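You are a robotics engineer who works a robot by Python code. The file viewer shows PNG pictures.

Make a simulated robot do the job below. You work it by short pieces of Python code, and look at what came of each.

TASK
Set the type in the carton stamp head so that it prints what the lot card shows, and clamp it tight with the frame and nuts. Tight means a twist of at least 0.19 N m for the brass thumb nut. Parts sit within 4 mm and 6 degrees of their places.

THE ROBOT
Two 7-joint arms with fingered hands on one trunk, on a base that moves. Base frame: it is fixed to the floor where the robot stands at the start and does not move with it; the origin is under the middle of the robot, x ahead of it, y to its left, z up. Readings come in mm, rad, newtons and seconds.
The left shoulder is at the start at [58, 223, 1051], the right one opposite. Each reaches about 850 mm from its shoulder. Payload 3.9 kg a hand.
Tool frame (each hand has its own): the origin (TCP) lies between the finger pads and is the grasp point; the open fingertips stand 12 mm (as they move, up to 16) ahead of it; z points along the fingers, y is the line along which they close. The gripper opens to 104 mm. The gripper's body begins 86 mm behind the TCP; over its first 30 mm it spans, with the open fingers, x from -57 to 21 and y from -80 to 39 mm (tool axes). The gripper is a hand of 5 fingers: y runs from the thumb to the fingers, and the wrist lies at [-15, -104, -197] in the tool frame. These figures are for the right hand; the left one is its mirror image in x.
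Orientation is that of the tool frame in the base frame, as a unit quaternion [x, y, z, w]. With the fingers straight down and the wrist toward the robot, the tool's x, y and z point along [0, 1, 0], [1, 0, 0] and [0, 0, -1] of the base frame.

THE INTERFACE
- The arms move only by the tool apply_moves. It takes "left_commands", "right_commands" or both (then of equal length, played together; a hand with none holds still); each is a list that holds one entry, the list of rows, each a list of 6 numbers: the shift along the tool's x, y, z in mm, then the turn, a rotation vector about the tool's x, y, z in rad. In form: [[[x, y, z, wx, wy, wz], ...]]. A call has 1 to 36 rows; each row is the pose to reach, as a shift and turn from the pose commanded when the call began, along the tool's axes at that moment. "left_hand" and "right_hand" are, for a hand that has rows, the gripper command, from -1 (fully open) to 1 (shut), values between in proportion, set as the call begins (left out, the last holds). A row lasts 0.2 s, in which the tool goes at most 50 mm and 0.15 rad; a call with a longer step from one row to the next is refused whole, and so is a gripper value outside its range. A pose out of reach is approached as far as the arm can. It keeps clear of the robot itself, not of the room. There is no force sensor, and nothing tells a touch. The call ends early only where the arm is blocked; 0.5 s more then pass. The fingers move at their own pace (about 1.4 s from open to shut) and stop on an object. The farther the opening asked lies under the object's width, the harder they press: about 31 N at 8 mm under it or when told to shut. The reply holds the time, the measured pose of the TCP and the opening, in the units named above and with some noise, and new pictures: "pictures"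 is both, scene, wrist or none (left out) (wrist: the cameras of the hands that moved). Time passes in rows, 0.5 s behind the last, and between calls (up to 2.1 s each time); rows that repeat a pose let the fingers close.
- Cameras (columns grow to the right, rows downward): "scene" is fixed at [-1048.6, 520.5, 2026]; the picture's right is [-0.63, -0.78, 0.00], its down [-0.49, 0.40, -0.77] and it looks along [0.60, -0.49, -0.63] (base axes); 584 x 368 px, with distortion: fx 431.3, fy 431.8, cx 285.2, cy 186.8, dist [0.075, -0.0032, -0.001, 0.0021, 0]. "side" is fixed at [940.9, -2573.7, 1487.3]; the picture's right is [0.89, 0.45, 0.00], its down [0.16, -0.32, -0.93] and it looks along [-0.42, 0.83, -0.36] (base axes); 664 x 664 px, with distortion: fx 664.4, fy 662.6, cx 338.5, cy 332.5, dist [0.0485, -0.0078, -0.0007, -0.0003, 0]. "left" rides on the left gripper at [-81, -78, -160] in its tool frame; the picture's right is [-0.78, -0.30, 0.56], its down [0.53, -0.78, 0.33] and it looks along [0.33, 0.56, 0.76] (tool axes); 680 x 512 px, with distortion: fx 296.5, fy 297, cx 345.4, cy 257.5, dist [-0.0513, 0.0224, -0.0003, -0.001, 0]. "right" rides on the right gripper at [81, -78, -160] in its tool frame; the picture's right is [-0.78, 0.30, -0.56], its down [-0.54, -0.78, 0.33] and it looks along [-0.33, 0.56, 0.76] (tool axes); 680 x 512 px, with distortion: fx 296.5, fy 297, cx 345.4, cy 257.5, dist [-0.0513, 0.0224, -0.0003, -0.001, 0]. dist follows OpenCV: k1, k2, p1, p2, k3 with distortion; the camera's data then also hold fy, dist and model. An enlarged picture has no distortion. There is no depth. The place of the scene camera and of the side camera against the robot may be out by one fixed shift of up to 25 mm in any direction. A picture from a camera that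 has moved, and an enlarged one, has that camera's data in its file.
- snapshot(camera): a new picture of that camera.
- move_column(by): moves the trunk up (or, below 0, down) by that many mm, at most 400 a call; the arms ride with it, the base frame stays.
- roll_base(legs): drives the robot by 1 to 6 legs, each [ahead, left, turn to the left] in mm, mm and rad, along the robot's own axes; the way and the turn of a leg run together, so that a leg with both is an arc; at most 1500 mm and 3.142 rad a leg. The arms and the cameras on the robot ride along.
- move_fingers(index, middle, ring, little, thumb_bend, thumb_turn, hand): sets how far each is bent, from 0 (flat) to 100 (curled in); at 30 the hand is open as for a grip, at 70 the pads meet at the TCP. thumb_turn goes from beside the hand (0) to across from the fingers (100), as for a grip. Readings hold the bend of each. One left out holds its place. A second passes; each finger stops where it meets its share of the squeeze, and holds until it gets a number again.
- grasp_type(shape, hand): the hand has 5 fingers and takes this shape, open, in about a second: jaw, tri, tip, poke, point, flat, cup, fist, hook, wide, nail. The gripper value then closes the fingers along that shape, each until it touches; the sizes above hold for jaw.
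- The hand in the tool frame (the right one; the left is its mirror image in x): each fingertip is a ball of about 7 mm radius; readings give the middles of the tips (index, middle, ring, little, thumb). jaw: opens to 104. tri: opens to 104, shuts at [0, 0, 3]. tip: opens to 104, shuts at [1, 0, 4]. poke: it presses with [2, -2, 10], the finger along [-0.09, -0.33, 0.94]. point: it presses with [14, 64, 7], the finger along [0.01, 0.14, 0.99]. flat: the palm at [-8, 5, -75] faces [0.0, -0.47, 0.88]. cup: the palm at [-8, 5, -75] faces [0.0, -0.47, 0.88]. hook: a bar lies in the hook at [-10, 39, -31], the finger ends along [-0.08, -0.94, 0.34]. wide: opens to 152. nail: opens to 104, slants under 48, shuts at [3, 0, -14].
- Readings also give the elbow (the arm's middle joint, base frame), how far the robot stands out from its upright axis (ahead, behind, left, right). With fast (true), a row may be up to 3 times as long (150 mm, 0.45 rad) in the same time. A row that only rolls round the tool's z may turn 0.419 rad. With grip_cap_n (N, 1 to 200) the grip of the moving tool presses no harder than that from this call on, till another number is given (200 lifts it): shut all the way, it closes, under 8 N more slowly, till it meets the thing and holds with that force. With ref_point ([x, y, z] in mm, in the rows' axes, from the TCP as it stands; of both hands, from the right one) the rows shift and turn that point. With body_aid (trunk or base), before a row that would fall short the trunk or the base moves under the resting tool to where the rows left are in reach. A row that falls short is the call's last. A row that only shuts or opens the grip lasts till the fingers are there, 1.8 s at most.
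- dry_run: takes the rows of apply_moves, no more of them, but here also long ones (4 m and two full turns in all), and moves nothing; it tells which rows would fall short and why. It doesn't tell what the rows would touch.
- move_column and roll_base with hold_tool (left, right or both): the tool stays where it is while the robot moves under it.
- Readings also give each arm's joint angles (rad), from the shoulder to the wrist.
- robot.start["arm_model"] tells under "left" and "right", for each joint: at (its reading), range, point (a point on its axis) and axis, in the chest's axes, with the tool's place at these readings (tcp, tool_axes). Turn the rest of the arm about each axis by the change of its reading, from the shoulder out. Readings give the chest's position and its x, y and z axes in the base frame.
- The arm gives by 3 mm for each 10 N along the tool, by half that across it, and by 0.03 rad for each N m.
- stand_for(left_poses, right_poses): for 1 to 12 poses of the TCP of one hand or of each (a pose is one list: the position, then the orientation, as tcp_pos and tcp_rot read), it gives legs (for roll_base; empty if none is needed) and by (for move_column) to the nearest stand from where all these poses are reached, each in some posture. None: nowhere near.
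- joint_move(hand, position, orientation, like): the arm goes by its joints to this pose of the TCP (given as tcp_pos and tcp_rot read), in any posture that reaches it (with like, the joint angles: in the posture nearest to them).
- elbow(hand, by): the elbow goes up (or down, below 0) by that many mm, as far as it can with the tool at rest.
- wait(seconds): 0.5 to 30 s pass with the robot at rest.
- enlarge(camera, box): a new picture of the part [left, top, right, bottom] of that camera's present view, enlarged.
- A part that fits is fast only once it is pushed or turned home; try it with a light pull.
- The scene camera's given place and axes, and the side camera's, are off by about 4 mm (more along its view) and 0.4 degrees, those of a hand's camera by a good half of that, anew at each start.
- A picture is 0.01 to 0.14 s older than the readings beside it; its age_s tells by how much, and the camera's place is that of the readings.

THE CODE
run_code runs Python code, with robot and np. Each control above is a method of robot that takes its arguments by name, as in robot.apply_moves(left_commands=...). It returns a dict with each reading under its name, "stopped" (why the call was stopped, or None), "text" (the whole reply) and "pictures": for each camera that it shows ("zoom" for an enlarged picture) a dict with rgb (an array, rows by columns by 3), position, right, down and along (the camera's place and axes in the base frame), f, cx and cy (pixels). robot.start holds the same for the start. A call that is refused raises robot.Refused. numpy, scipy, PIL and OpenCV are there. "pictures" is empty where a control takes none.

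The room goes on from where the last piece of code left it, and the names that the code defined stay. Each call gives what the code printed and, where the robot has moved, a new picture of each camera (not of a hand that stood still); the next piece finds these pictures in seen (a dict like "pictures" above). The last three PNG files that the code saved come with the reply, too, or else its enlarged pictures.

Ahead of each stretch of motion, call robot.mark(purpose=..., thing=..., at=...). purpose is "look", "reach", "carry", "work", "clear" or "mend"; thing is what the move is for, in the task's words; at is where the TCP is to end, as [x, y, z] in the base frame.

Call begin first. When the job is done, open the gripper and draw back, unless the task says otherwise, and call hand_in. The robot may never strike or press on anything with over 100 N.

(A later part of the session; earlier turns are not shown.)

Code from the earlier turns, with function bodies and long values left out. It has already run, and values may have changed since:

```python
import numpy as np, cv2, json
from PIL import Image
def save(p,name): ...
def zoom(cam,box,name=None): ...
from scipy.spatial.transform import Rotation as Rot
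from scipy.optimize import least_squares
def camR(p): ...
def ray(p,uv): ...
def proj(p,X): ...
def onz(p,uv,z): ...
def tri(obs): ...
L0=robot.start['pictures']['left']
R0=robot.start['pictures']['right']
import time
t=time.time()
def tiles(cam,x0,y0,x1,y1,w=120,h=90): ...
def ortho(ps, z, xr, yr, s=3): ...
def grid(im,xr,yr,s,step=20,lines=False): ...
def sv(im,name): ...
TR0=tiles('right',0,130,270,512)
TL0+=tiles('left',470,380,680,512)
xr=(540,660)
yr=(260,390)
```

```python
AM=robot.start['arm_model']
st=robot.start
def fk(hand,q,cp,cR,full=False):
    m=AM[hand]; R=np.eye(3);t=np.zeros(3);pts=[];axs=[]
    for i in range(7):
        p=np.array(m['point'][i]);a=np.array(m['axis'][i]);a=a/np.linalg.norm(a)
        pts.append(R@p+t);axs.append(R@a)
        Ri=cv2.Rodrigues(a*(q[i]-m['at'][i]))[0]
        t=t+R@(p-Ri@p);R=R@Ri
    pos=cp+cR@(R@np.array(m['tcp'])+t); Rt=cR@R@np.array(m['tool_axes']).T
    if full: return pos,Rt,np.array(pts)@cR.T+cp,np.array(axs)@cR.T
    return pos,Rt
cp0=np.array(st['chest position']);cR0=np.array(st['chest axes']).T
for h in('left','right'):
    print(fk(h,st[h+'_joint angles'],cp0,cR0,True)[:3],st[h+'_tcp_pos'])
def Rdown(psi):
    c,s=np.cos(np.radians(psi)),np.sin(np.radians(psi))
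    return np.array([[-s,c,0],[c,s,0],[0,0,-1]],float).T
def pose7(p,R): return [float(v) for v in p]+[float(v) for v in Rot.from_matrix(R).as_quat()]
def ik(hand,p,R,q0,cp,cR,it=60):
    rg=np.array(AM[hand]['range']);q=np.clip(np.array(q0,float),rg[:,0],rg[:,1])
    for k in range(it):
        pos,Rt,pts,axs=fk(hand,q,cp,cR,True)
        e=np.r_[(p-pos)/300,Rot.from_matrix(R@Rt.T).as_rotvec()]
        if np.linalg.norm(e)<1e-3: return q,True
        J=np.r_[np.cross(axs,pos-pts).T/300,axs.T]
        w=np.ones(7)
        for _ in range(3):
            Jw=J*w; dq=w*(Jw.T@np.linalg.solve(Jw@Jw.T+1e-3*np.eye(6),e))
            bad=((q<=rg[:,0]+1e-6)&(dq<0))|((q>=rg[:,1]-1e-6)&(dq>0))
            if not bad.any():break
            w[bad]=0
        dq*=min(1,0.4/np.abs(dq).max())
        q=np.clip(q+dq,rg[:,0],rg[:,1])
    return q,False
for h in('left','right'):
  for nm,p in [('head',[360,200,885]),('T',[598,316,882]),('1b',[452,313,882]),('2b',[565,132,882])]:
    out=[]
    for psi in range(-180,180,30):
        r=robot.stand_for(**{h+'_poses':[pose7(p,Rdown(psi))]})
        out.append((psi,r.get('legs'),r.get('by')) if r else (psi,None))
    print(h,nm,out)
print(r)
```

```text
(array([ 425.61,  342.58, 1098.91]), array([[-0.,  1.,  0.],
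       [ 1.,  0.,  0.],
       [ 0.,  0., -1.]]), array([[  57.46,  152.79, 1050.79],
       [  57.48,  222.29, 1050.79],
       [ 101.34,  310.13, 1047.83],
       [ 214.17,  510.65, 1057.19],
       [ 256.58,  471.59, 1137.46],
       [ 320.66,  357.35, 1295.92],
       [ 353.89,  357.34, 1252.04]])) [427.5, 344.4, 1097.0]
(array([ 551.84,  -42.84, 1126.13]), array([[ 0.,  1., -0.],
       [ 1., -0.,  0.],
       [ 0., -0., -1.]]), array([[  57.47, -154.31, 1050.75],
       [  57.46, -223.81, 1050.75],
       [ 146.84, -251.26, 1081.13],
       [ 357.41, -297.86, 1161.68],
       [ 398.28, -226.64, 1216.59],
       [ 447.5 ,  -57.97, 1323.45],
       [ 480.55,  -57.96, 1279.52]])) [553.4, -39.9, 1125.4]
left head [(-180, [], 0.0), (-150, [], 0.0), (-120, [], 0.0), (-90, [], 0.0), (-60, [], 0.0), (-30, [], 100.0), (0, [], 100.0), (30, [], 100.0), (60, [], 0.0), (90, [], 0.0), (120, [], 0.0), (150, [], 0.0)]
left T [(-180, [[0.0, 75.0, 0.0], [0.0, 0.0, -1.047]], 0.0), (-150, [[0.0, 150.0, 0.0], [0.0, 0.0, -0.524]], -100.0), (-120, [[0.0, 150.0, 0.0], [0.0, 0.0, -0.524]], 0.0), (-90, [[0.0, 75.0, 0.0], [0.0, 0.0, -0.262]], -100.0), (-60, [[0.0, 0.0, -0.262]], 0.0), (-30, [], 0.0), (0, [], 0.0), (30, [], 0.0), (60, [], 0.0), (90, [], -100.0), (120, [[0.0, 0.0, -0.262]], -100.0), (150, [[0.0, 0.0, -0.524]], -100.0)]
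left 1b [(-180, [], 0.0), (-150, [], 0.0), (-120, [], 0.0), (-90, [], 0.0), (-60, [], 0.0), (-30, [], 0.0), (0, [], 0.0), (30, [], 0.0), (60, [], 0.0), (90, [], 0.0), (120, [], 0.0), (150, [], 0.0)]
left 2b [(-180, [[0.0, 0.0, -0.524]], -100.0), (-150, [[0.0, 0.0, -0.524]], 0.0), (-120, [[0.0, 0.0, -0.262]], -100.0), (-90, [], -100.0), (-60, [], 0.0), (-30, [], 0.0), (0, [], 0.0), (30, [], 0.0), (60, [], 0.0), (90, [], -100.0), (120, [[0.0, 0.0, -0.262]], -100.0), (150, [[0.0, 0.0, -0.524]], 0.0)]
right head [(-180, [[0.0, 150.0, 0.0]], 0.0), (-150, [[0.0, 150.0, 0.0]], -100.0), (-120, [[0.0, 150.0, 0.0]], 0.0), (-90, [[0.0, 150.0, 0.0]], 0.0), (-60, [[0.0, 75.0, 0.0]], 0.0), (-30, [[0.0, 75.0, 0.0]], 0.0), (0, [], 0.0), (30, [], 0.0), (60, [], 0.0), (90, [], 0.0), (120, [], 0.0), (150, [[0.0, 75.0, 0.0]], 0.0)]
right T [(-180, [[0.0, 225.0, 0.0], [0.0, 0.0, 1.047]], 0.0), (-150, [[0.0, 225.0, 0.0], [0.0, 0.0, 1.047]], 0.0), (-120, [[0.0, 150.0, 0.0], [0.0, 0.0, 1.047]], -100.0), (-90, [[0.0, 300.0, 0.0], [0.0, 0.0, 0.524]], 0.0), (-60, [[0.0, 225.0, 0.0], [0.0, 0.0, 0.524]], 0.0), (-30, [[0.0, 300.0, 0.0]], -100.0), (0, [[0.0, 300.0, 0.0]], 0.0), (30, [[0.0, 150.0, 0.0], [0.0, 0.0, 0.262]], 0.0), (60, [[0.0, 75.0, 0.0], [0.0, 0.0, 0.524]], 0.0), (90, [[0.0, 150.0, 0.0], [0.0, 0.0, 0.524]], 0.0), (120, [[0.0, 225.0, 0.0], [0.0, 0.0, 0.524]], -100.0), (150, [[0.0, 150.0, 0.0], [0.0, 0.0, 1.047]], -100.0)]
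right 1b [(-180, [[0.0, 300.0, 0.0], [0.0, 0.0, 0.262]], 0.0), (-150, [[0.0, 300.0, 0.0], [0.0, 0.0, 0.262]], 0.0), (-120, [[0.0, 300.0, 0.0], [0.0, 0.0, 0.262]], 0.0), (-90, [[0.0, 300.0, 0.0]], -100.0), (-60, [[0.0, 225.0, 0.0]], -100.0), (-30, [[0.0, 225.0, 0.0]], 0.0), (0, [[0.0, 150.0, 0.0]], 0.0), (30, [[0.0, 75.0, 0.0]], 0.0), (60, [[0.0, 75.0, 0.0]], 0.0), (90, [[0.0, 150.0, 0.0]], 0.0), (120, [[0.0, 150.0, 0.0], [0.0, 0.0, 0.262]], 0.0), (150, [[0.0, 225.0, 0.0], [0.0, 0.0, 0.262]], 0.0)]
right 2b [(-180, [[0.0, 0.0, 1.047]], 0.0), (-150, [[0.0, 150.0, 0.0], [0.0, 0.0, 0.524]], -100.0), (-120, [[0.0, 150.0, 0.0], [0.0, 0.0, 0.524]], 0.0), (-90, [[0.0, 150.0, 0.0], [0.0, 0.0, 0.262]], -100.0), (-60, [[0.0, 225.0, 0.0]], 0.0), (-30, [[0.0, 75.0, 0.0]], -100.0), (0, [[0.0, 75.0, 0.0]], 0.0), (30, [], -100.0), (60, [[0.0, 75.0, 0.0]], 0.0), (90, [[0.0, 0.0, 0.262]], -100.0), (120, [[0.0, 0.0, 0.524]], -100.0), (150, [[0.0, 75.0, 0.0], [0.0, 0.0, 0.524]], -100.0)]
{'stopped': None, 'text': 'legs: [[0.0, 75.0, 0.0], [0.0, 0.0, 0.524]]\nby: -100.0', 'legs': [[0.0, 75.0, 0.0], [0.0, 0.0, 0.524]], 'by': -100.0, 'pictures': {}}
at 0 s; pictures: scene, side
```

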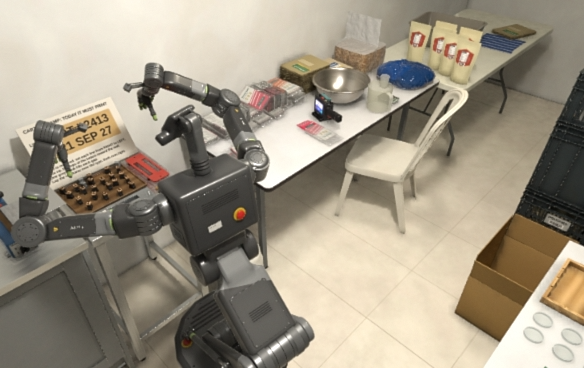

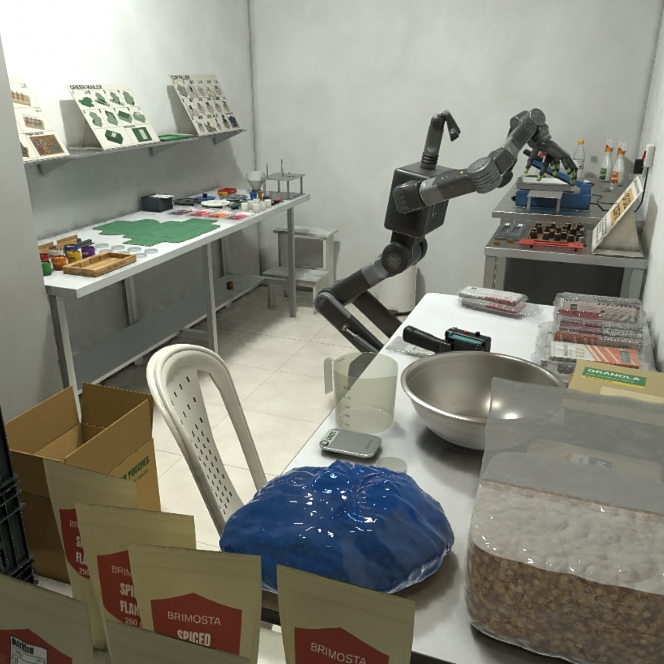

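```python
def rows_to(p0,R0,poses):
    return [[float(v) for v in np.r_[R0.T@(np.array(p)-p0),Rot.from_matrix(R0.T@R).as_rotvec()]] for p,R in poses]
def state(r,h): return np.array(r[h+'_tcp_pos']),Rot.from_quat(r[h+'_tcp_rot']).as_matrix()
p0,R0_=state(st,'left')
for nm,p in [('head',[365,200,900]),('headL',[365,260,900]),('headR',[380,145,900]),('T',[598,316,885]),('P',[616,364,885]),('1b',[452,313,885]),('2b',[565,132,885]),('b3',[655,115,885])]:
    for sg in (-1,1):
        poses=[(np.array(p),Rdown(0))]+[(np.array(p),Rdown(sg*a)) for a in range(10,230,10)]
        r=robot.dry_run(left_commands=[rows_to(p0,R0_,poses)])
        print(nm,sg,r['text'])
```

```text
head -1 left hand would fall short: row 1, 2, 3, 4, 20, 21, 22, 23 (row 1: joint 4 at its end (1 is at the shoulder); short by 53.0 mm and 0.0 rad; another posture of the arm reaches the last pose; with body_aid the robot looks for a place from which the rows are in reach)
left fingertips at the last pose, as now bent (base frame): [[324.0, 241.0, 898.0], [312.0, 229.0, 897.0], [301.0, 216.0, 901.0], [293.0, 203.0, 920.0], [410.0, 161.0, 899.0]]
head 1 left hand would fall short: row 1, 2, 3, 4, 5, 13, 14, 15, 16, 17, 18, 19, 20 (row 1: joint 4 at its end (1 is at the shoulder); short by 53.0 mm and 0.0 rad; another posture of the arm reaches the last pose; with body_aid the robot looks for a place from which the rows are in reach)
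left fingertips at the last pose, as now bent (base frame): [[316.0, 167.0, 898.0], [327.0, 153.0, 897.0], [337.0, 139.0, 901.0], [349.0, 130.0, 920.0], [410.0, 237.0, 899.0]]
headL -1 left hand would fall short: row 1, 2, 3, 20, 21, 22, 23 (row 1: joint 4 at its end (1 is at the shoulder); short by 33.0 mm and 0.0 rad; another posture of the arm reaches the last pose; with body_aid the robot looks for a place from which the rows are in reach)
left fingertips at the last pose, as now bent (base frame): [[324.0, 301.0, 898.0], [312.0, 289.0, 897.0], [301.0, 276.0, 901.0], [293.0, 263.0, 920.0], [410.0, 221.0, 899.0]]
headL 1 left hand would fall short: row 1, 2, 3, 4, 5, 6, 7, 13, 14, 15, 16, 17, 18, 19, 20 (row 1: joint 4 at its end (1 is at the shoulder); short by 33.0 mm and 0.0 rad; another posture of the arm reaches the last pose; with body_aid the robot looks for a place from which the rows are in reach)
left fingertips at the last pose, as now bent (base frame): [[316.0, 227.0, 898.0], [327.0, 213.0, 897.0], [337.0, 199.0, 901.0], [349.0, 190.0, 920.0], [410.0, 297.0, 899.0]]
headR -1 left hand would fall short: row 1, 2, 20, 21, 22, 23 (row 1: joint 4 at its end (1 is at the shoulder); short by 12.0 mm and 0.0 rad; another posture of the arm reaches the last pose; with body_aid the robot looks for a place from which the rows are in reach)
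left fingertips at the last pose, as now bent (base frame): [[339.0, 186.0, 898.0], [327.0, 174.0, 897.0], [316.0, 161.0, 901.0], [308.0, 148.0, 920.0], [425.0, 106.0, 899.0]]
headR 1 left hand would fall short: row 1, 14, 15, 16, 17, 18, 19, 20 (row 1: joint 4 at its end (1 is at the shoulder); short by 12.0 mm and 0.0 rad; another posture of the arm reaches the last pose; with body_aid the robot looks for a place from which the rows are in reach)
left fingertips at the last pose, as now bent (base frame): [[331.0, 112.0, 898.0], [342.0, 98.0, 897.0], [352.0, 84.0, 901.0], [364.0, 75.0, 920.0], [425.0, 182.0, 899.0]]
T -1 left hand would fall short: row 14, 15, 16, 17, 18, 19, 20, 21, 22 (row 14: joint 6 at its end (1 is at the shoulder); short by 0.0 mm and 0.157 rad; another posture of the arm reaches the last pose; with body_aid the robot looks for a place from which the rows are in reach)
left fingertips at the last pose, as now bent (base frame): [[557.0, 357.0, 883.0], [545.0, 345.0, 882.0], [534.0, 333.0, 886.0], [526.0, 319.0, 905.0], [643.0, 278.0, 884.0]]
T 1 left hand would fall short: row 17, 18, 19, 20, 21, 22, 23 (row 17: joint 3, 6 at its end (1 is at the shoulder); short by 1.0 mm and 0.157 rad; no clear posture reaches the last pose from here; it does with the base 100.0 mm ahead and 0.0 to the left; it does with the tool turned by [0.332, -0.401, 0.0] rad about the base axes; with body_aid the robot looks for a place from which the rows are in reach)
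left fingertips at the last pose, as now bent (base frame): [[549.0, 283.0, 883.0], [560.0, 269.0, 882.0], [570.0, 255.0, 886.0], [582.0, 246.0, 905.0], [643.0, 353.0, 884.0]]
P -1 left hand would fall short: row 11, 12, 13, 14, 15, 16, 17, 18, 19, 20, 21, 22, 23 (row 11: the arm is stretched; short by 1.0 mm and 0.07 rad; another posture of the arm reaches the last pose; with body_aid the robot looks for a place from which the rows are in reach)
left fingertips at the last pose, as now bent (base frame): [[575.0, 405.0, 883.0], [563.0, 393.0, 882.0], [552.0, 381.0, 886.0], [544.0, 367.0, 905.0], [661.0, 326.0, 884.0]]
P 1 left hand would fall short: row 16, 17, 18, 19, 20, 21, 22, 23 (row 16: joint 3, 6 at its end (1 is at the shoulder); short by 1.0 mm and 0.175 rad; no clear posture reaches the last pose from here; it does with the base 100.0 mm ahead and 0.0 to the left; it does with the tool turned by [0.332, -0.401, 0.0] rad about the base axes; with body_aid the robot looks for a place from which the rows are in reach)
left fingertips at the last pose, as now bent (base frame): [[567.0, 331.0, 883.0], [578.0, 317.0, 882.0], [588.0, 303.0, 886.0], [600.0, 294.0, 905.0], [661.0, 401.0, 884.0]]
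1b -1 left hand would fall short: row 20, 21, 22, 23 (row 20: joint 3, 7 at its end (1 is at the shoulder); short by 2.0 mm and 0.611 rad; another posture of the arm reaches the last pose; with body_aid the robot looks for a place from which the rows are in reach)
left fingertips at the last pose, as now bent (base frame): [[411.0, 354.0, 883.0], [399.0, 342.0, 882.0], [388.0, 329.0, 886.0], [380.0, 316.0, 905.0], [497.0, 274.0, 884.0]]
1b 1 left hand would fall short: row 15, 16, 17, 18, 19, 20 (row 15: joint 3, 7 at its end (1 is at the shoulder); short by 1.0 mm and 0.087 rad; another posture of the arm reaches the last pose; with body_aid the robot looks for a place from which the rows are in reach)
left fingertips at the last pose, as now bent (base frame): [[403.0, 280.0, 883.0], [414.0, 266.0, 882.0], [424.0, 252.0, 886.0], [436.0, 243.0, 905.0], [497.0, 350.0, 884.0]]
2b -1 left hand would fall short: row 20, 21, 22 (row 20: joint 3, 6, 7 at its end (1 is at the shoulder); short by 1.0 mm and 0.384 rad; another posture of the arm reaches the last pose; with body_aid the robot looks for a place from which the rows are in reach)
left fingertips at the last pose, as now bent (base frame): [[524.0, 173.0, 883.0], [512.0, 161.0, 882.0], [501.0, 148.0, 886.0], [493.0, 135.0, 905.0], [610.0, 93.0, 884.0]]
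2b 1 left hand would fall short: row 17, 18, 19, 20 (row 17: joint 3, 6, 7 at its end (1 is at the shoulder); short by 2.0 mm and 0.192 rad; another posture of the arm reaches the last pose; with body_aid the robot looks for a place from which the rows are in reach)
left fingertips at the last pose, as now bent (base frame): [[516.0, 99.0, 883.0], [527.0, 85.0, 882.0], [537.0, 71.0, 886.0], [549.0, 62.0, 905.0], [610.0, 169.0, 884.0]]
b3 -1 left hand would fall short: row 12, 13, 14, 15, 16, 17, 18, 19, 20, 21, 22, 23 (row 12: the arm is stretched; short by 1.0 mm and 0.157 rad; no clear posture reaches the last pose from here; it does with the base 200.0 mm ahead and 0.0 to the left; with body_aid the robot looks for a place from which the rows are in reach)
left fingertips at the last pose, as now bent (base frame): [[614.0, 156.0, 883.0], [602.0, 144.0, 882.0], [591.0, 132.0, 886.0], [583.0, 118.0, 905.0], [700.0, 77.0, 884.0]]
b3 1 left hand would fall short: row 11, 12, 13, 14, 15, 16, 17, 18, 19, 20, 21, 22, 23 (row 11: joint 4 at its end (1 is at the shoulder); short by 1.0 mm and 0.052 rad; no clear posture reaches the last pose from here; it does with the base 100.0 mm ahead and 0.0 to the left and the trunk moved by -150.0; it does with the tool turned by [-0.052, -0.524, 0.0] rad about the base axes; with body_aid the robot looks for a place from which the rows are in reach)
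left fingertips at the last pose, as now bent (base frame): [[606.0, 82.0, 883.0], [617.0, 68.0, 882.0], [627.0, 54.0, 886.0], [639.0, 45.0, 905.0], [700.0, 152.0, 884.0]]
at 0 s; pictures: scene, side
```

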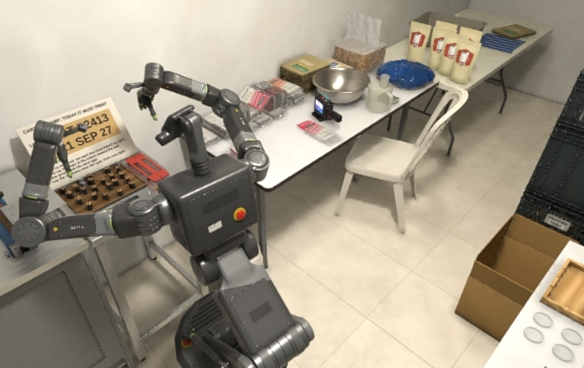

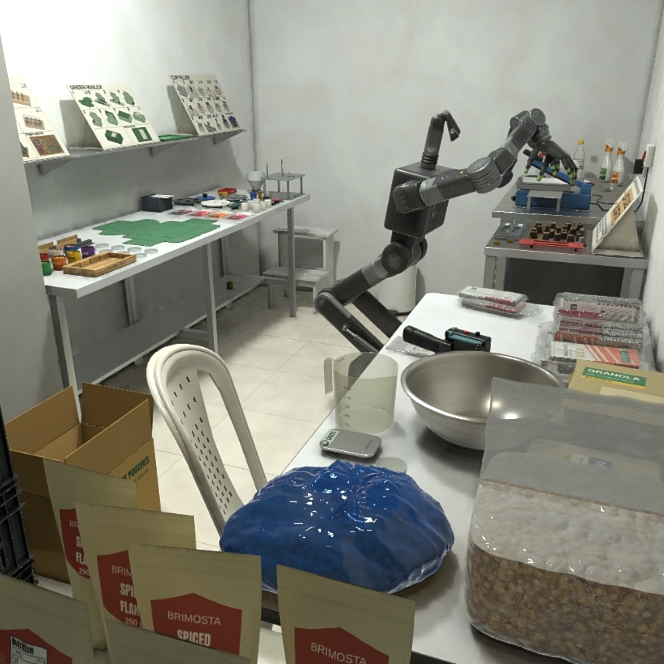

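```python
def zat(cam,pic,X,w=60):
    uv=proj(pic,X)[0]; h=w*512/680 if cam in('left','right') else w*pic['rgb'].shape[0]/pic['rgb'].shape[1]
    H,W=pic['rgb'].shape[:2]
    x0=np.clip(uv[0]-w/2,0,W-w); y0=np.clip(uv[1]-h/2,0,H-h)
    return zoom(cam,[float(x0),float(y0),float(x0+w),float(y0+h)])
zS_L=zat('left',L0,[472,128,872],60); zS_R=zat('right',R0,[472,128,872],60)
z4=zat('left',L0,[604,252,875],60); zO=zat('left',L0,[640,246,875],50)
sv(np.hstack([zS_L['rgb'],zS_R['rgb']]),'a.png'); sv(np.hstack([z4['rgb'],zO['rgb']]),'b.png')
zs1=zoom('side',[520,222,560,252],'c.png')
print(zS_L['f'],zS_R['f'],zs1['f'])
import subprocess;print(subprocess.run('fc-list | grep -i -E "liberation|arial|helvet|arimo" | head',shell=True,capture_output=True,text=True).stdout)
```

```text
3174.9 3275.3 10509.4
at 0 s; pictures: a.png, b.png, c.png
```

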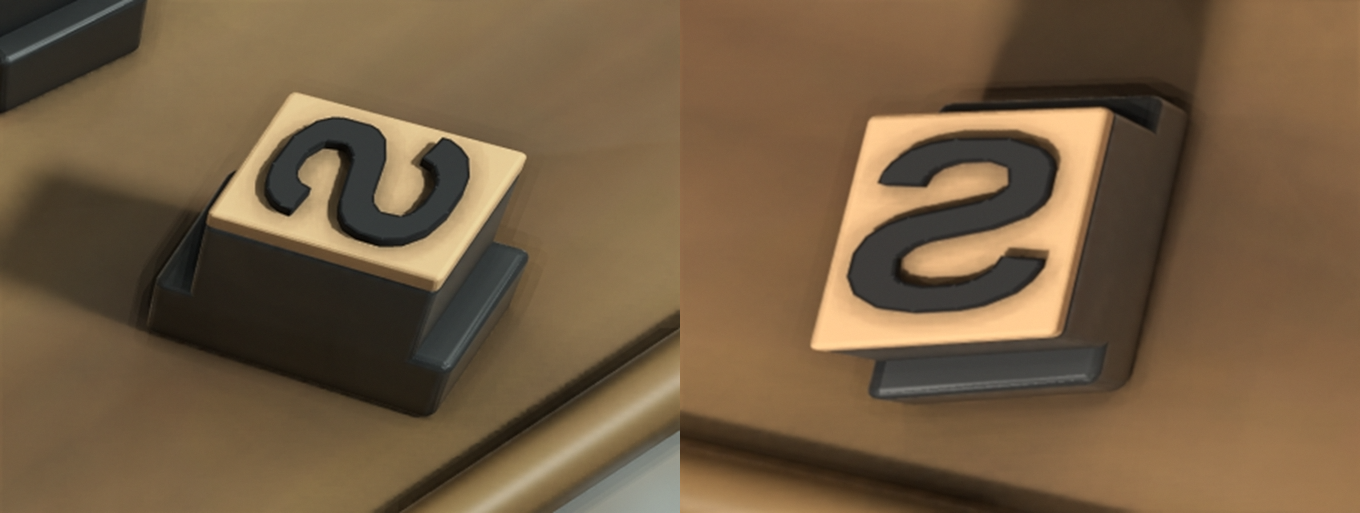

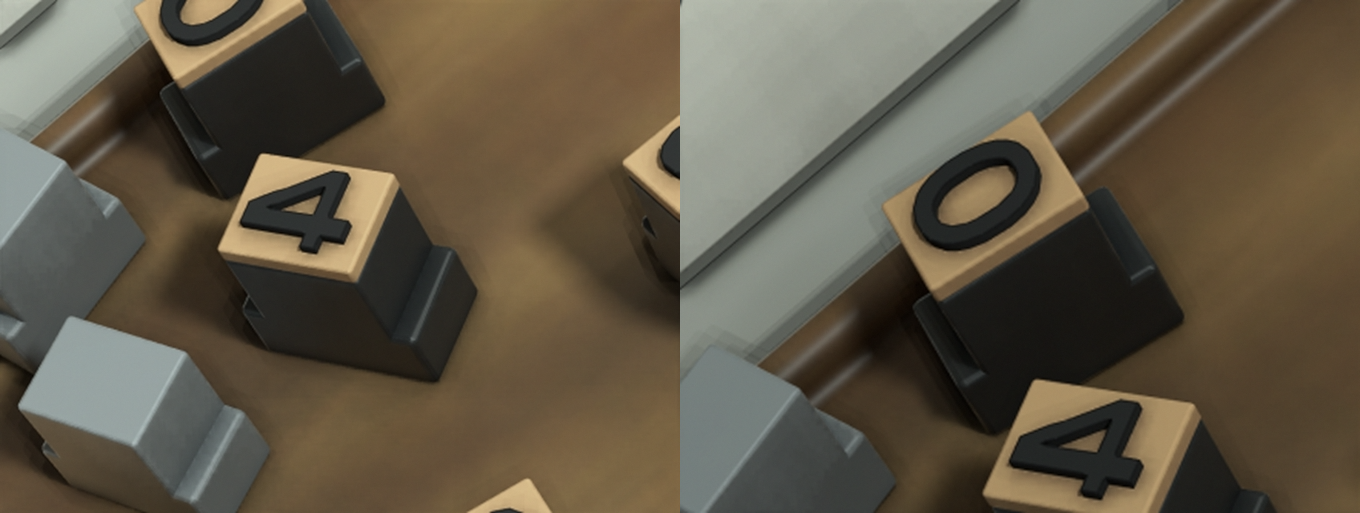

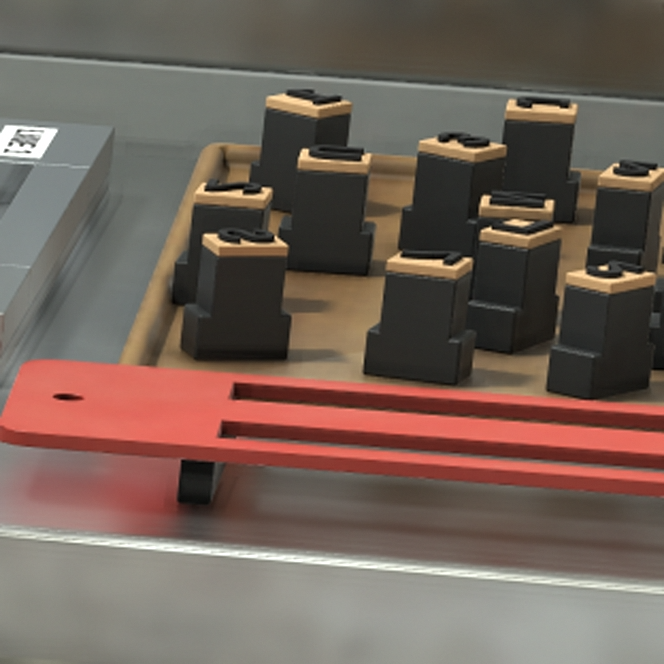

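```python
def RZ(deg):
    c,s=np.cos(np.radians(deg)),np.sin(np.radians(deg)); return np.array([[c,-s,0],[s,c,0],[0,0,1.]])
def res(x):
    ha,hb,H,fa,hf=x[:5]; r=[]
    def pt(pose,a,b,z): return np.array([pose[0],pose[1],887])+RZ(pose[2])@np.array([a,b,z])
    S=x[5:8];F=x[8:11];O=x[11:14]
    obs=[(zS_L,S,[(ha,-hb,0,293,91),(-ha,-hb,0,528,153),(-ha,hb,0,436,281),(ha,hb,0,206,216),(fa,hb,-H,144,330),(-fa,hb,-H,434,418),(fa,hb,hf-H,152,286),(-fa,hb,hf-H,446,372),(-fa,-hb,hf-H,530,252)]),
         (z4,F,[(ha,-hb,0,259,152),(-ha,-hb,0,396,174),(-ha,hb,0,353,272),(ha,hb,0,217,248),(-fa,hb,-H,438,383),(-fa,-hb,-H,478,292),(-fa,-hb,hf-H,454,249),(-fa,hb,hf-H,413,343),(fa,hb,-H,264,349)]),
         (zO,O,[(ha,-hb,0,202,201),(-ha,-hb,0,352,110),(-ha,hb,0,404,201),(ha,hb,0,256,292),(fa,hb,-H,312,435),(-fa,hb,-H,505,318),(fa,hb,hf-H,283,388),(-fa,hb,hf-H,476,272)])]
    for p,pose,l in obs:
        for a,b,z,u,v in l: r+=list(proj(p,pt(pose,a,b,z))[0]-[u,v])
    return r
s=least_squares(res,[9,7,30,12,11,472,128,30,604,252,40,640,246,90]);print(s.x,np.abs(s.fun).max(),np.std(s.fun))
```

```text
[  9.12   7.11  29.65  12.17  11.   472.34 127.64  28.24 604.66 252.51  38.25 640.39 246.15  85.3 ] 4.900706941990961 1.875941587543071
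at 0 s; pictures: none, as the robot has not moved
```

```python
from scipy.ndimage import map_coordinates,gaussian_filter1d
def box_sil(T,lo,hi,cam,allvis=False):
    R,t=T; c=R.T@(cam-t); segs=[]
    def front(ax,s): return c[ax]>hi[ax] if s else c[ax]<lo[ax]
    for ax in range(3):
        a1,a2=[i for i in range(3) if i!=ax]
        for s1 in(0,1):
            for s2 in(0,1):
                f1,f2=front(a1,s1),front(a2,s2)
                if f1!=f2 or (allvis and f1):
                    A=np.zeros(3);A[a1]=(lo,hi)[s1][a1];A[a2]=(lo,hi)[s2][a2];B=A.copy();A[ax]=lo[ax];B[ax]=hi[ax]
                    segs.append((A,B))
    return segs
def samp(segs,step=1.0,trim=1.2):
    Pp=[];D=[]
    for A,B in segs:
        A=np.array(A,float);B=np.array(B,float);L=np.linalg.norm(B-A)
        if L<2*trim+0.5: continue
        for s_ in np.linspace(trim,L-trim,max(2,int(L/step))): Pp.append(A+(B-A)*s_/L);D.append((B-A)/L)
    return np.array(Pp),np.array(D)
def findedges(p,X,D,rng_mm,minmag=1.5,sig=1.2):
    uv=proj(p,X);t=proj(p,X+0.1*D)-uv;t/=np.linalg.norm(t,axis=1)[:,None]+1e-9;n=np.c_[-t[:,1],t[:,0]]
    sc=p['f']/np.median((X-p['position'])@p['along']); r=max(3,int(rng_mm*sc))
    s_=np.arange(-r-3,r+4);h,w=p['rgb'].shape[:2]
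    if 'fl' not in p: p['fl']=np.sqrt(p['rgb'].astype(np.float32)/255)*255
    prof=0
    for o in(-2,-1,0,1,2):
        pts=uv[:,None]+s_[None,:,None]*n[:,None]+o*t[:,None]
        prof=prof+cv2.remap(p['fl'],pts[...,0].astype(np.float32),pts[...,1].astype(np.float32),cv2.INTER_LINEAR,borderMode=cv2.BORDER_REPLICATE)/5
    g=np.linalg.norm(gaussian_filter1d(prof,sig,axis=1,order=1),axis=2)
    gw=g*np.exp(-0.5*(s_/(r*0.9))**2); gw[:,:3]=0;gw[:,-3:]=0
    k=gw.argmax(1).clip(1,len(s_)-2);i=np.arange(len(k))
    a,b,c=g[i,k-1],g[i,k],g[i,k+1];off=np.clip(0.5*(a-c)/(a-2*b+c-1e-9),-1,1)
    e=uv+(s_[k]+off)[:,None]*n
    ok=(b>minmag)&(b>=a)&(b>=c)&(uv[:,0]>4)&(uv[:,0]<w-5)&(uv[:,1]>4)&(uv[:,1]<h-5)
    return e,n,ok,sc
def edgefit(items,x0,rngs=(2,1.2,0.7,0.4),prior=None,fs=0.12):
    # items: list of (pic, fn) ; fn(x)->(X,D) world points and directions (fixed count)
    x=np.array(x0,float)
    for rg in rngs:
        E=[findedges(p,*fn(x),rg) for p,fn in items]
        def res(x):
            r=[(((proj(p,fn(x)[0])-e)*n).sum(1)/sc)[ok] for (p,fn),(e,n,ok,sc) in zip(items,E)]
            if prior is not None: r.append(prior(x))
            return np.concatenate(r)
        s=least_squares(res,x,loss='cauchy',f_scale=max(fs,rg*0.25));x=s.x
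    return x,dict(n=len(s.fun),med=round(float(np.median(np.abs(s.fun))),3),inl=round(float((np.abs(s.fun)<0.2).mean()),2))
def draw(p,X,col=(255,0,0),im=None):
    im=p['rgb'].copy() if im is None else im
    for u,v in proj(p,X):
        if abs(u)<5000 and abs(v)<5000: cv2.circle(im,(int(round(u*8)),int(round(v*8))),8,col,-1,cv2.LINE_AA,3)
    return im
def best(ps,X):
    m=[]
    for p in ps:
        u,v=proj(p,X)[0];h,w=p['rgb'].shape[:2];m.append(min(u,v,w-u,h-v))
    return ps[int(np.argmax(m))]
def px2(u,v): return [690-v/4,380-u/4]
init={'P':px2(62,288)+[-141],'T':px2(255,358)+[-178],'L1':px2(108,475)+[-136],'O':px2(535,195)+[85],'4':px2(511,340)+[38],'E':px2(855,188)+[73],'1a':px2(1015,288)+[-18],
'2a':px2(484,566)+[-91],'2b':px2(995,500)+[-120],'L2':px2(823,618)+[73],'7':px2(1016,680)+[-3],'3':px2(420,758)+[-27],'2c':px2(776,930)+[2],'S':px2(1009,870)+[28],'1b':px2(267,951)+[150],
'5':px2(329,496)+[5],'8':px2(672,453)+[5],'A':px2(843,432)+[6],'N':px2(696,649)+[5],'J':px2(184,714)+[5],'U':px2(551,868)+[5],'b1':px2(383,214)+[112],'b2':px2(382,356)+[33],'b3':px2(1059,131)+[57]}
PC={};ims=[]
for k,v in init.items():
    p=best(TL0,[v[0],v[1],887])
    T=(RZ(v[2]),np.array([v[0],v[1],887]))
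    Pm,Dm=samp(box_sil(T,[-9.1,-7.1,-2 if k[0]!='b' else -0.01],[9.1,7.1,0],p['position']))
    fn=lambda x:(Pm@RZ(x[2]).T+[x[0],x[1],887],Dm@RZ(x[2]).T)
    x,q=edgefit([(p,fn)],v);PC[k]=x;print(k,x,q)
    im=draw(p,fn(x)[0]);u,w=proj(p,[x[0],x[1],887])[0]
    ims.append(cv2.getRectSubPix(im,(200,200),(float(u),float(w))))
sv(np.vstack([np.hstack(ims[i*6:i*6+6]) for i in range(4)]),'a.png')
```

```text
P [ 616.74  364.75 -139.56] {'n': 55, 'med': 0.071, 'inl': 0.78}
T [ 599.55  316.09 -177.43] {'n': 64, 'med': 0.013, 'inl': 0.78}
L1 [ 570.79  352.91 -136.  ] {'n': 55, 'med': 0.054, 'inl': 0.75}
O [640.23 246.19  86.44] {'n': 56, 'med': 0.049, 'inl': 0.71}
4 [604.98 251.57  38.63] {'n': 46, 'med': 0.028, 'inl': 0.65}
E [642.   166.04  73.  ] {'n': 55, 'med': 0.06, 'inl': 0.6}
1a [617.36 125.92 -20.12] {'n': 42, 'med': 0.051, 'inl': 0.95}
2a [548.05 258.88 -91.96] {'n': 57, 'med': 0.087, 'inl': 0.54}
2b [ 564.83  131.08 -117.84] {'n': 46, 'med': 0.062, 'inl': 0.7}
L2 [534.   174.44  73.31] {'n': 58, 'med': 0.048, 'inl': 0.79}
7 [519.41 126.2   -5.42] {'n': 58, 'med': 0.096, 'inl': 0.81}
3 [500.7  275.17 -25.86] {'n': 59, 'med': 0.025, 'inl': 0.85}
2c [457.42 185.94   3.47] {'n': 39, 'med': 0.01, 'inl': 0.82}
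S [472.35 127.52  28.14] {'n': 53, 'med': 0.112, 'inl': 0.74}
1b [452.   313.49 151.59] {'n': 60, 'med': 0.057, 'inl': 1.0}
5 [565.17 297.68   7.41] {'n': 61, 'med': 0.075, 'inl': 0.77}
8 [576.19 211.76   7.67] {'n': 59, 'med': 0.068, 'inl': 0.56}
A [581.73 168.91   7.25] {'n': 51, 'med': 0.049, 'inl': 0.73}
N [527.21 205.32   7.95] {'n': 58, 'med': 0.097, 'inl': 0.64}
J [510.64 334.38   7.47] {'n': 59, 'med': 0.011, 'inl': 0.85}
U [472.7  242.15   7.53] {'n': 59, 'med': 0.043, 'inl': 0.85}
b1 [636.36 284.06 112.86] {'n': 60, 'med': 0.045, 'inl': 0.82}
b2 [600.77 284.44  32.93] {'n': 59, 'med': 0.053, 'inl': 0.95}
b3 [657.57 115.07  58.37] {'n': 51, 'med': 0.054, 'inl': 0.88}
at 0 s; pictures: a.png
```

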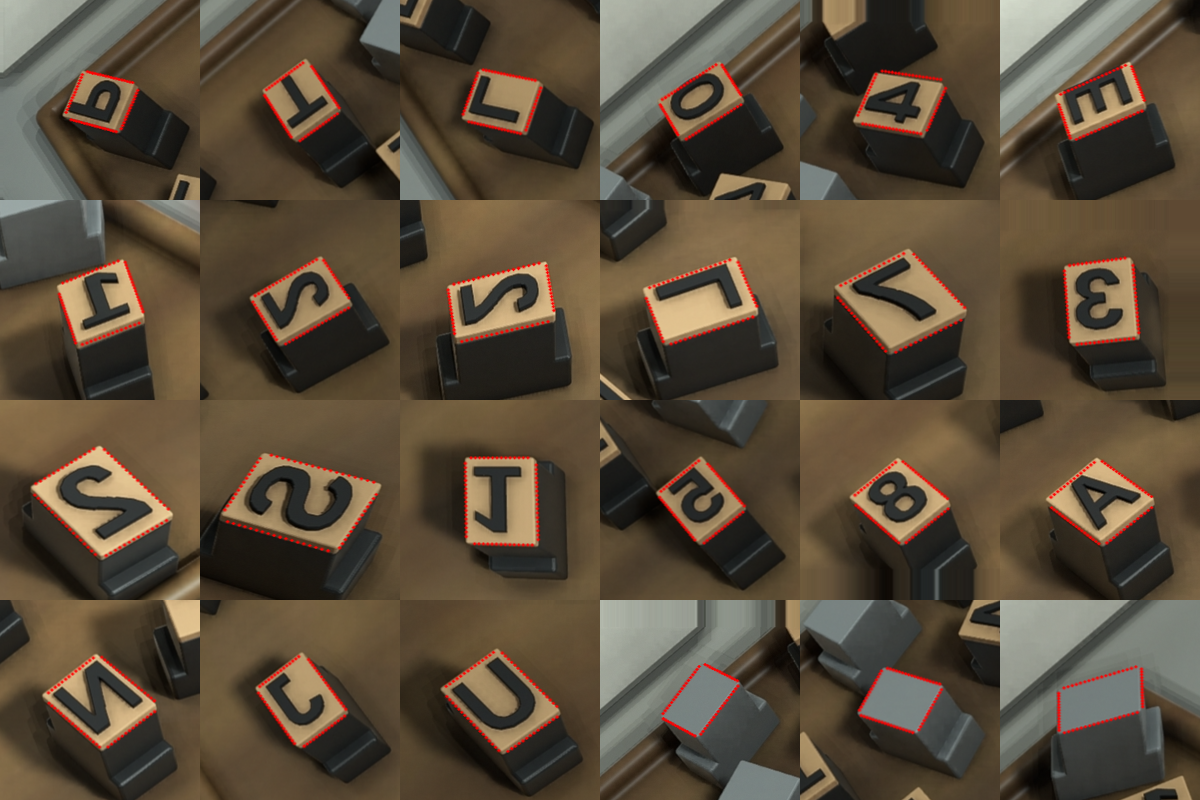

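```python
zb=zoom('scene',[0,180,330,368])
im=cv2.resize(zb['rgb'],None,fx=2,fy=2)
for x in range(-400,601,100):
    for y in range(-400,801,100):
        u,v=proj(zb,[x,y,0])[0]*2
        cv2.circle(im,(int(u),int(v)),2,(255,0,0),-1)
        if x%200==0 and y%200==0: cv2.putText(im,f'{x},{y}',(int(u)+3,int(v)),0,0.4,(255,255,0),1)
sv(im,'a.png')
zoom('side',[300,150,560,410],'b.png')
for i in range(4):
    r=robot.snapshot(camera='left');p=r['pictures']['left'];print(p['position'],p['along'],list(r.keys()))
```

```text
[ 349.8  265.6 1256.7] [ 0.56  0.33 -0.76] ['stopped', 'text', 'taken', 'pictures']
[ 349.8  265.6 1256.7] [ 0.56  0.33 -0.76] ['stopped', 'text', 'taken', 'pictures']
[ 349.8  265.6 1256.7] [ 0.56  0.33 -0.76] ['stopped', 'text', 'taken', 'pictures']
[ 349.8  265.6 1256.7] [ 0.56  0.33 -0.76] ['stopped', 'text', 'taken', 'pictures']
at 0 s; pictures: a.png, b.png
```

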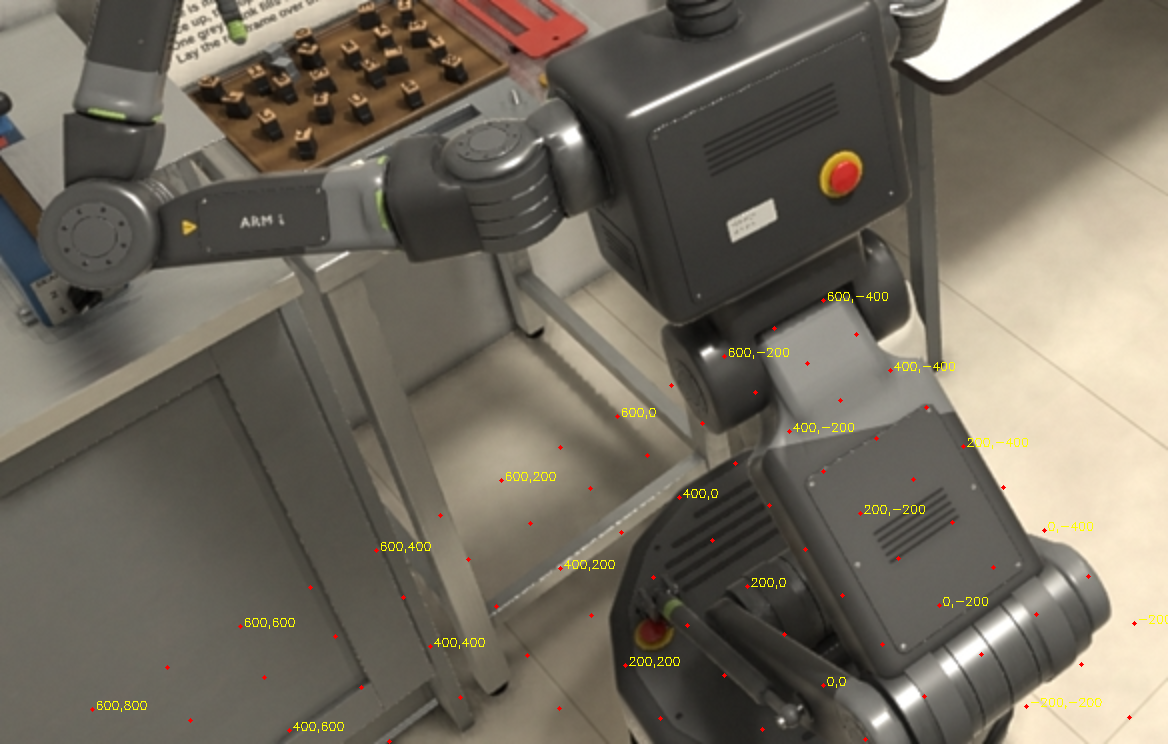

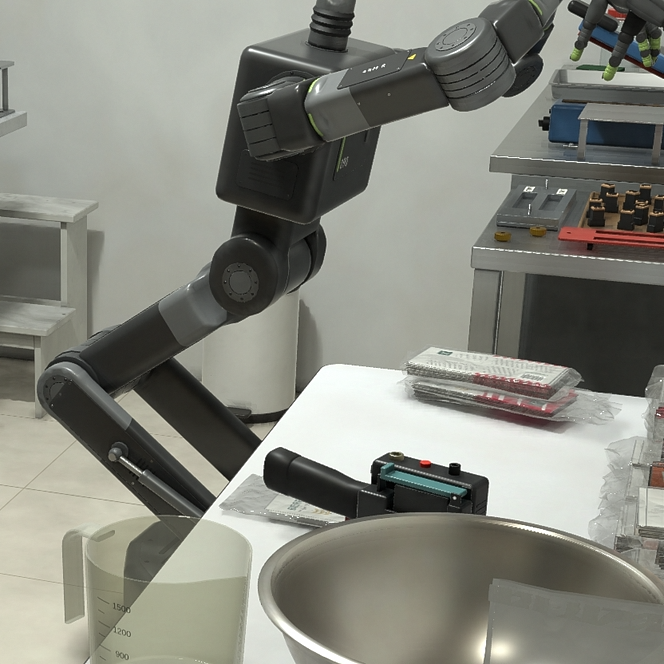

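```python
za=zoom('scene',[0,150,110,280],'a.png')
zb=zoom('side',[490,130,660,260],'b.png')
zc=zoom('left',[200,330,440,512],'c.png')
```

```text
at 0 s; pictures: a.png, b.png, c.png
```

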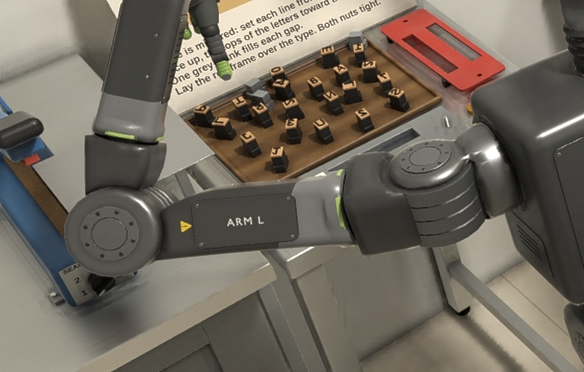

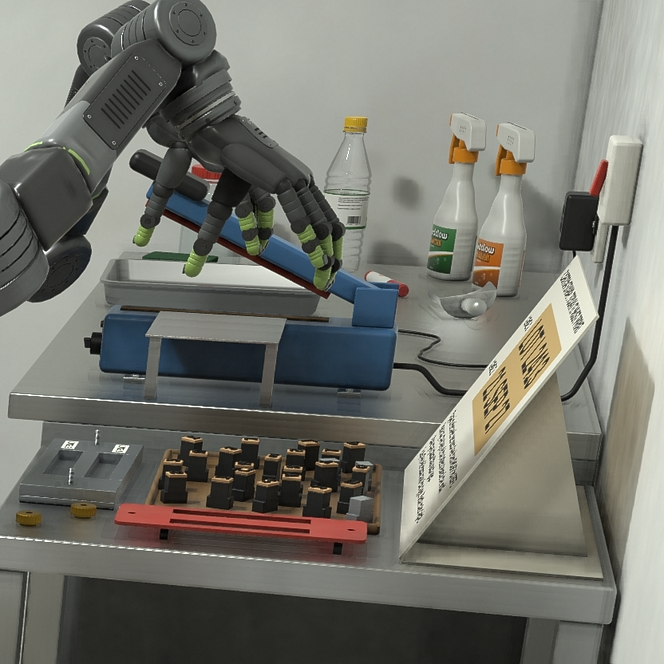

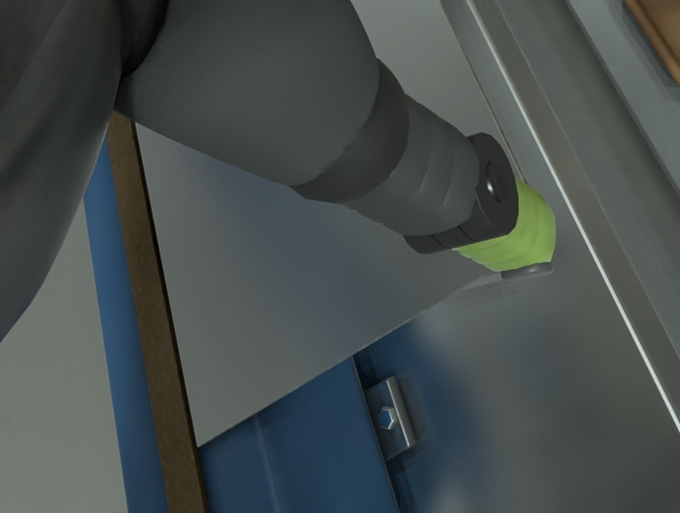

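```python
print('handle tip',tri([(za,(30,127)),(zb,(140,162))]))
print('knob',tri([(za,(100,283)),(zb,(90,344))]))
print('left table corner',tri([(za,(272,262)),(zb,(9,395))]))
print('platform corner',tri([(zc,(197,447)),(zb,(160,312))]), tri([(zc,(500,275)),(zb,(146,337))]))
print('card TL',tri([(L0,(234,103)),(zb,(577,257))]),'card TR',tri([(R0,(370,88)),(zb,(599,315))]),'card BR',tri([(R0,(264,246)),(zb,(401,558))]))
print('stud L',tri([(L0,(519,399)),(zb,(98,430))]))
print('nut1',tri([(R0,(74,463)),(zb,(83,506))]))
print('S side',proj(zb,[472.3,127.6,887]),'hole',tri([(R0,(152,414)),(zb,(131,510))]))
```

```text
handle tip (array([ 303.4 ,  554.61, 1157.26]), [3.45, 3.45])
knob (array([265.15, 565.42, 948.83]), [1.27, 1.27])
left table corner (array([215.49, 394.54, 913.13]), [2.47, 2.47])
platform corner (array([349.48, 549.9 , 996.17]), [3.89, 3.89]) (array([363.52, 411.47, 989.44]), [3.86, 3.86])
card TL (array([ 784.55,  406.01, 1104.75]), [1.81, 1.81]) card TR (array([ 830.11,    9.9 , 1104.8 ]), [0.32, 0.32]) card BR (array([699.6 ,  -5.38, 874.47]), [4.63, 4.63])
stud L (array([344.96, 300.64, 903.99]), [4.68, 4.68])
nut1 (array([394.4 ,  43.01, 877.74]), [7.95, 7.95])
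S side [[188.31 489.45]] hole (array([449.09,   7.42, 887.89]), [8.21, 8.21])
at 0 s; pictures: none, as the robot has not moved
```

```python
HY=5.63; HC=np.array([360.3,202.6])  # head centre (first estimate)
def slot(line,i,pitch=14.25,HC_=None):
    c=HC if HC_ is None else HC_
    return c+(RZ(HY)@np.array([21.4*(1 if line==1 else -1),(i-4)*pitch,0]))[:2]
def wrap(a): return (a+180)%360-180
plan=[('L2',1,0,0),('O',1,1,0),('T',1,2,1),('b2',1,3,0),('L1',1,4,1),('2a',1,5,0),('4',1,6,0),('1b',1,7,1),('3',1,8,0),
      ('2c',2,0,0),('1a',2,1,0),('b3',2,2,0),('S',2,3,0),('E',2,4,0),('P',2,5,1),('b1',2,6,2),('2b',2,7,0),('7',2,8,0)]
def emu(dz,dx,pitch,dy=0):
    # map world pose for the emulated chest onto the present chest
    sh=np.array([57,0,1051.]);Rp=Rot.from_rotvec([0,0.169-pitch,0]).as_matrix()
    return lambda p,R:(sh+Rp@(np.array(p)-sh-[dx,dy,dz]),Rp@R)
def test(f,h='left'):
    out=[]
    for k,ln,i,fl in plan:
        x,y,ph=PC[k]; a=wrap(ph+180) if fl else ph; b=HY-180 if fl==1 else HY
        s_=slot(ln,i); poses=[f([470,240,940],Rdown(0))]
        poses+=[f([x,y,930],Rdown(a/2)),f([x,y,930],Rdown(a)),f([x,y,882],Rdown(a)),f([x,y,925],Rdown(a))]
        for t in np.linspace(0,1,7)[1:]: poses.append(f([x+(s_[0]-x)*t,y+(s_[1]-y)*t,925],Rdown(a+(b-a)*t)))
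        poses.append(f([*s_,885],Rdown(b)))
        t=robot.dry_run(**{h+'_commands':[rows_to(p0,R0_,poses)]})['text'].split('\n')[0]
        if 'short' in t: out.append((k,t[27:130]))
    return out
t=time.time()
for dz,dx,pi in [(210,0,0.169),(210,-30,0.0),(210,0,0.0),(150,-30,0.05)]:
    print(dz,dx,pi);[print('   ',o) for o in test(emu(dz,dx,pi))]
print(time.time()-t)
```

```text
210 0 0.169
    ('b3', ' row 11 (row 11: joint 4 at its end (1 is at the shoulder); short by 5.0 mm and 0.017 rad; another post')
    ('S', ' row 11 (row 11: joint 4 at its end (1 is at the shoulder); short by 10.0 mm and 0.017 rad; another pos')
    ('E', ' row 11 (row 11: joint 4 at its end (1 is at the shoulder); short by 13.0 mm and 0.052 rad; another pos')
    ('b1', ' row 11 (row 11: joint 4 at its end (1 is at the shoulder); short by 16.0 mm and 0.07 rad; another post')
    ('2b', ' row 11 (row 11: joint 4 at its end (1 is at the shoulder); short by 16.0 mm and 0.122 rad; another pos')
    ('7', ' row 11 (row 11: joint 4 at its end (1 is at the shoulder); short by 20.0 mm and 0.017 rad; another pos')
210 -30 0.0
210 0 0.0
    ('b3', ' row 11 (row 11: joint 4 at its end (1 is at the shoulder); short by 5.0 mm and 0.017 rad; another post')
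    ('S', ' row 11 (row 11: joint 4 at its end (1 is at the shoulder); short by 10.0 mm and 0.017 rad; another pos')
    ('E', ' row 11 (row 11: joint 4 at its end (1 is at the shoulder); short by 13.0 mm and 0.052 rad; another pos')
    ('b1', ' row 11 (row 11: joint 4 at its end (1 is at the shoulder); short by 16.0 mm and 0.07 rad; another post')
    ('2b', ' row 11 (row 11: joint 4 at its end (1 is at the shoulder); short by 15.0 mm and 0.122 rad; another pos')
    ('7', ' row 11 (row 11: joint 4 at its end (1 is at the shoulder); short by 21.0 mm and 0.017 rad; another pos')
150 -30 0.05
    ('1a', ' row 11 (row 11: joint 4 at its end (1 is at the shoulder); short by 4.0 mm and 0.0 rad; another postur')
    ('b3', ' row 11 (row 11: joint 4 at its end (1 is at the shoulder); short by 7.0 mm and 0.017 rad; another post')
    ('S', ' row 11 (row 11: joint 4 at its end (1 is at the shoulder); short by 13.0 mm and 0.035 rad; another pos')
    ('E', ' row 11 (row 11: joint 4 at its end (1 is at the shoulder); short by 15.0 mm and 0.052 rad; another pos')
    ('b1', ' row 11 (row 11: joint 4 at its end (1 is at the shoulder); short by 18.0 mm and 0.07 rad; another post')
    ('2b', ' row 11 (row 11: joint 4 at its end (1 is at the shoulder); short by 18.0 mm and 0.14 rad; another post')
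    ('7', ' row 11 (row 11: joint 4 at its end (1 is at the shoulder); short by 24.0 mm and 0.017 rad; another pos')
17.179625034332275
at 0 s; pictures: scene, side
```

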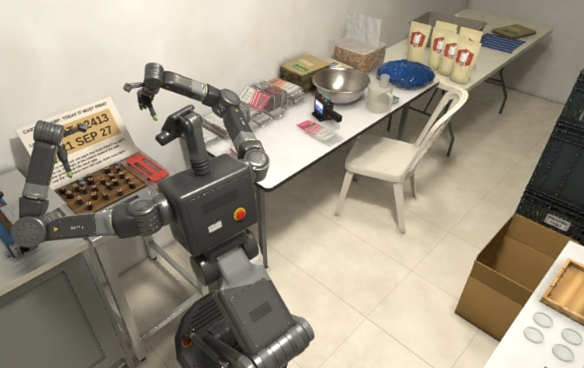

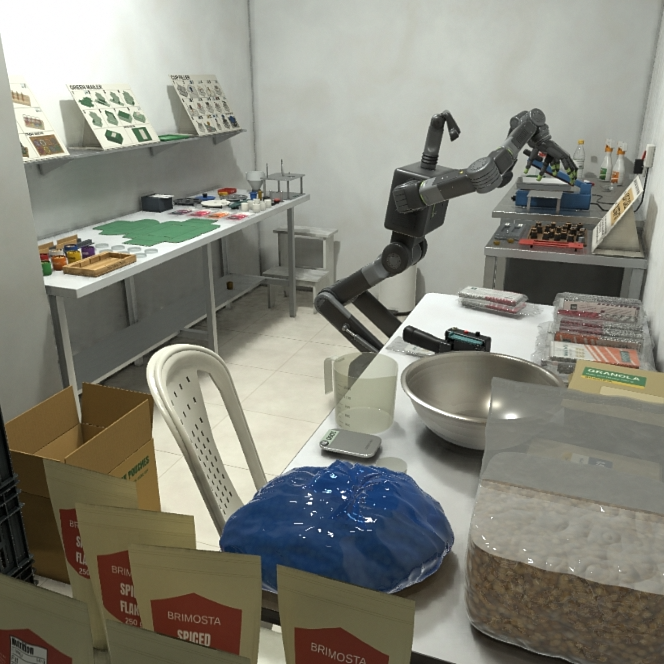

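```python
robot.mark(purpose='reach',thing='type piece L',at=[534,174,882])
r=robot.move_column(by=210,hold_tool='left');print(r['text'])
r=robot.grasp_type(shape='tip',hand='left');print(r['text'])
```

```text
time_s: 3.6
left_tcp_pos: [427.6, 345.0, 1095.2]
left_tcp_rot: [0.707, 0.707, -0.001, 0.0]
left_finger_gap: 103.7
left_shape: jaw
left_bend: [30.0, 30.0, 30.0, 30.0, 30.0, 97.0]
left_fingertips: [[-6.0, 58.3, 3.4], [10.7, 59.0, 4.4], [28.7, 59.7, -0.6], [42.8, 56.9, -18.6], [0.7, -59.6, 2.4]]
left_joint angles: [0.932, 1.347, -0.773, 2.131, 1.121, -1.299, 0.74]
left_elbow: [86.1, 539.5, 1231.4]
right_tcp_pos: [554.0, -40.1, 1333.4]
right_tcp_rot: [0.707, 0.708, 0.0, -0.002]
right_finger_gap: 103.7
right_shape: jaw
right_bend: [30.0, 30.0, 30.0, 30.0, 30.0, 97.0]
right_fingertips: [[6.1, 58.5, 3.5], [-10.7, 59.1, 4.1], [-27.8, 58.1, -0.1], [-42.8, 57.5, -18.7], [0.2, -58.6, 2.3]]
right_joint angles: [2.004, 0.269, -1.391, 1.239, -1.803, 1.616, -2.196]
right_elbow: [298.0, -290.3, 1407.0]
trunk travel left (down, up): [-385.0, 6.0]
robot x, y, heading: [2.9, 3.2, -0.0]
stands out: [630.0, 306.0, 615.0, 362.0]
chest position: [-28.0, 2.1, 1269.6]
chest axes: [[1.0, 0.0, -0.0018], [0.0, 1.0, -0.0016], [0.0018, 0.0016, 1.0]]
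time_s: 4.5
left_tcp_pos: [427.4, 345.1, 1095.7]
left_tcp_rot: [0.707, 0.707, -0.001, 0.0]
left_finger_gap: 103.4
left_shape: tip
left_bend: [30.0, 90.0, 92.0, 92.0, 30.0, 97.0]
left_fingertips: [[-1.6, 58.6, 2.4], [9.7, -2.9, -43.2], [24.8, -7.8, -50.2], [37.5, -8.8, -55.7], [0.7, -59.6, 2.4]]
left_joint angles: [0.934, 1.347, -0.771, 2.131, 1.121, -1.3, 0.74]
left_elbow: [88.8, 539.5, 1229.3]
right_tcp_pos: [553.9, -40.1, 1333.8]
right_tcp_rot: [0.707, 0.708, 0.0, -0.002]
right_finger_gap: 103.7
right_shape: jaw
right_bend: [30.0, 30.0, 30.0, 30.0, 30.0, 97.0]
right_fingertips: [[6.1, 58.5, 3.5], [-10.7, 59.1, 4.1], [-27.8, 58.1, -0.1], [-42.8, 57.5, -18.7], [0.2, -58.6, 2.3]]
right_joint angles: [2.005, 0.269, -1.389, 1.237, -1.803, 1.616, -2.196]
right_elbow: [298.0, -290.3, 1407.0]
trunk travel left (down, up): [-385.0, 6.0]
robot x, y, heading: [2.9, 3.2, -0.0]
stands out: [630.0, 306.0, 615.0, 362.0]
chest position: [-28.1, 2.1, 1269.4]
chest axes: [[1.0, 0.0, -0.0018], [0.0, 1.0, -0.0016], [0.0018, 0.0016, 1.0]]
at 5 s; pictures: scene, right, side
```

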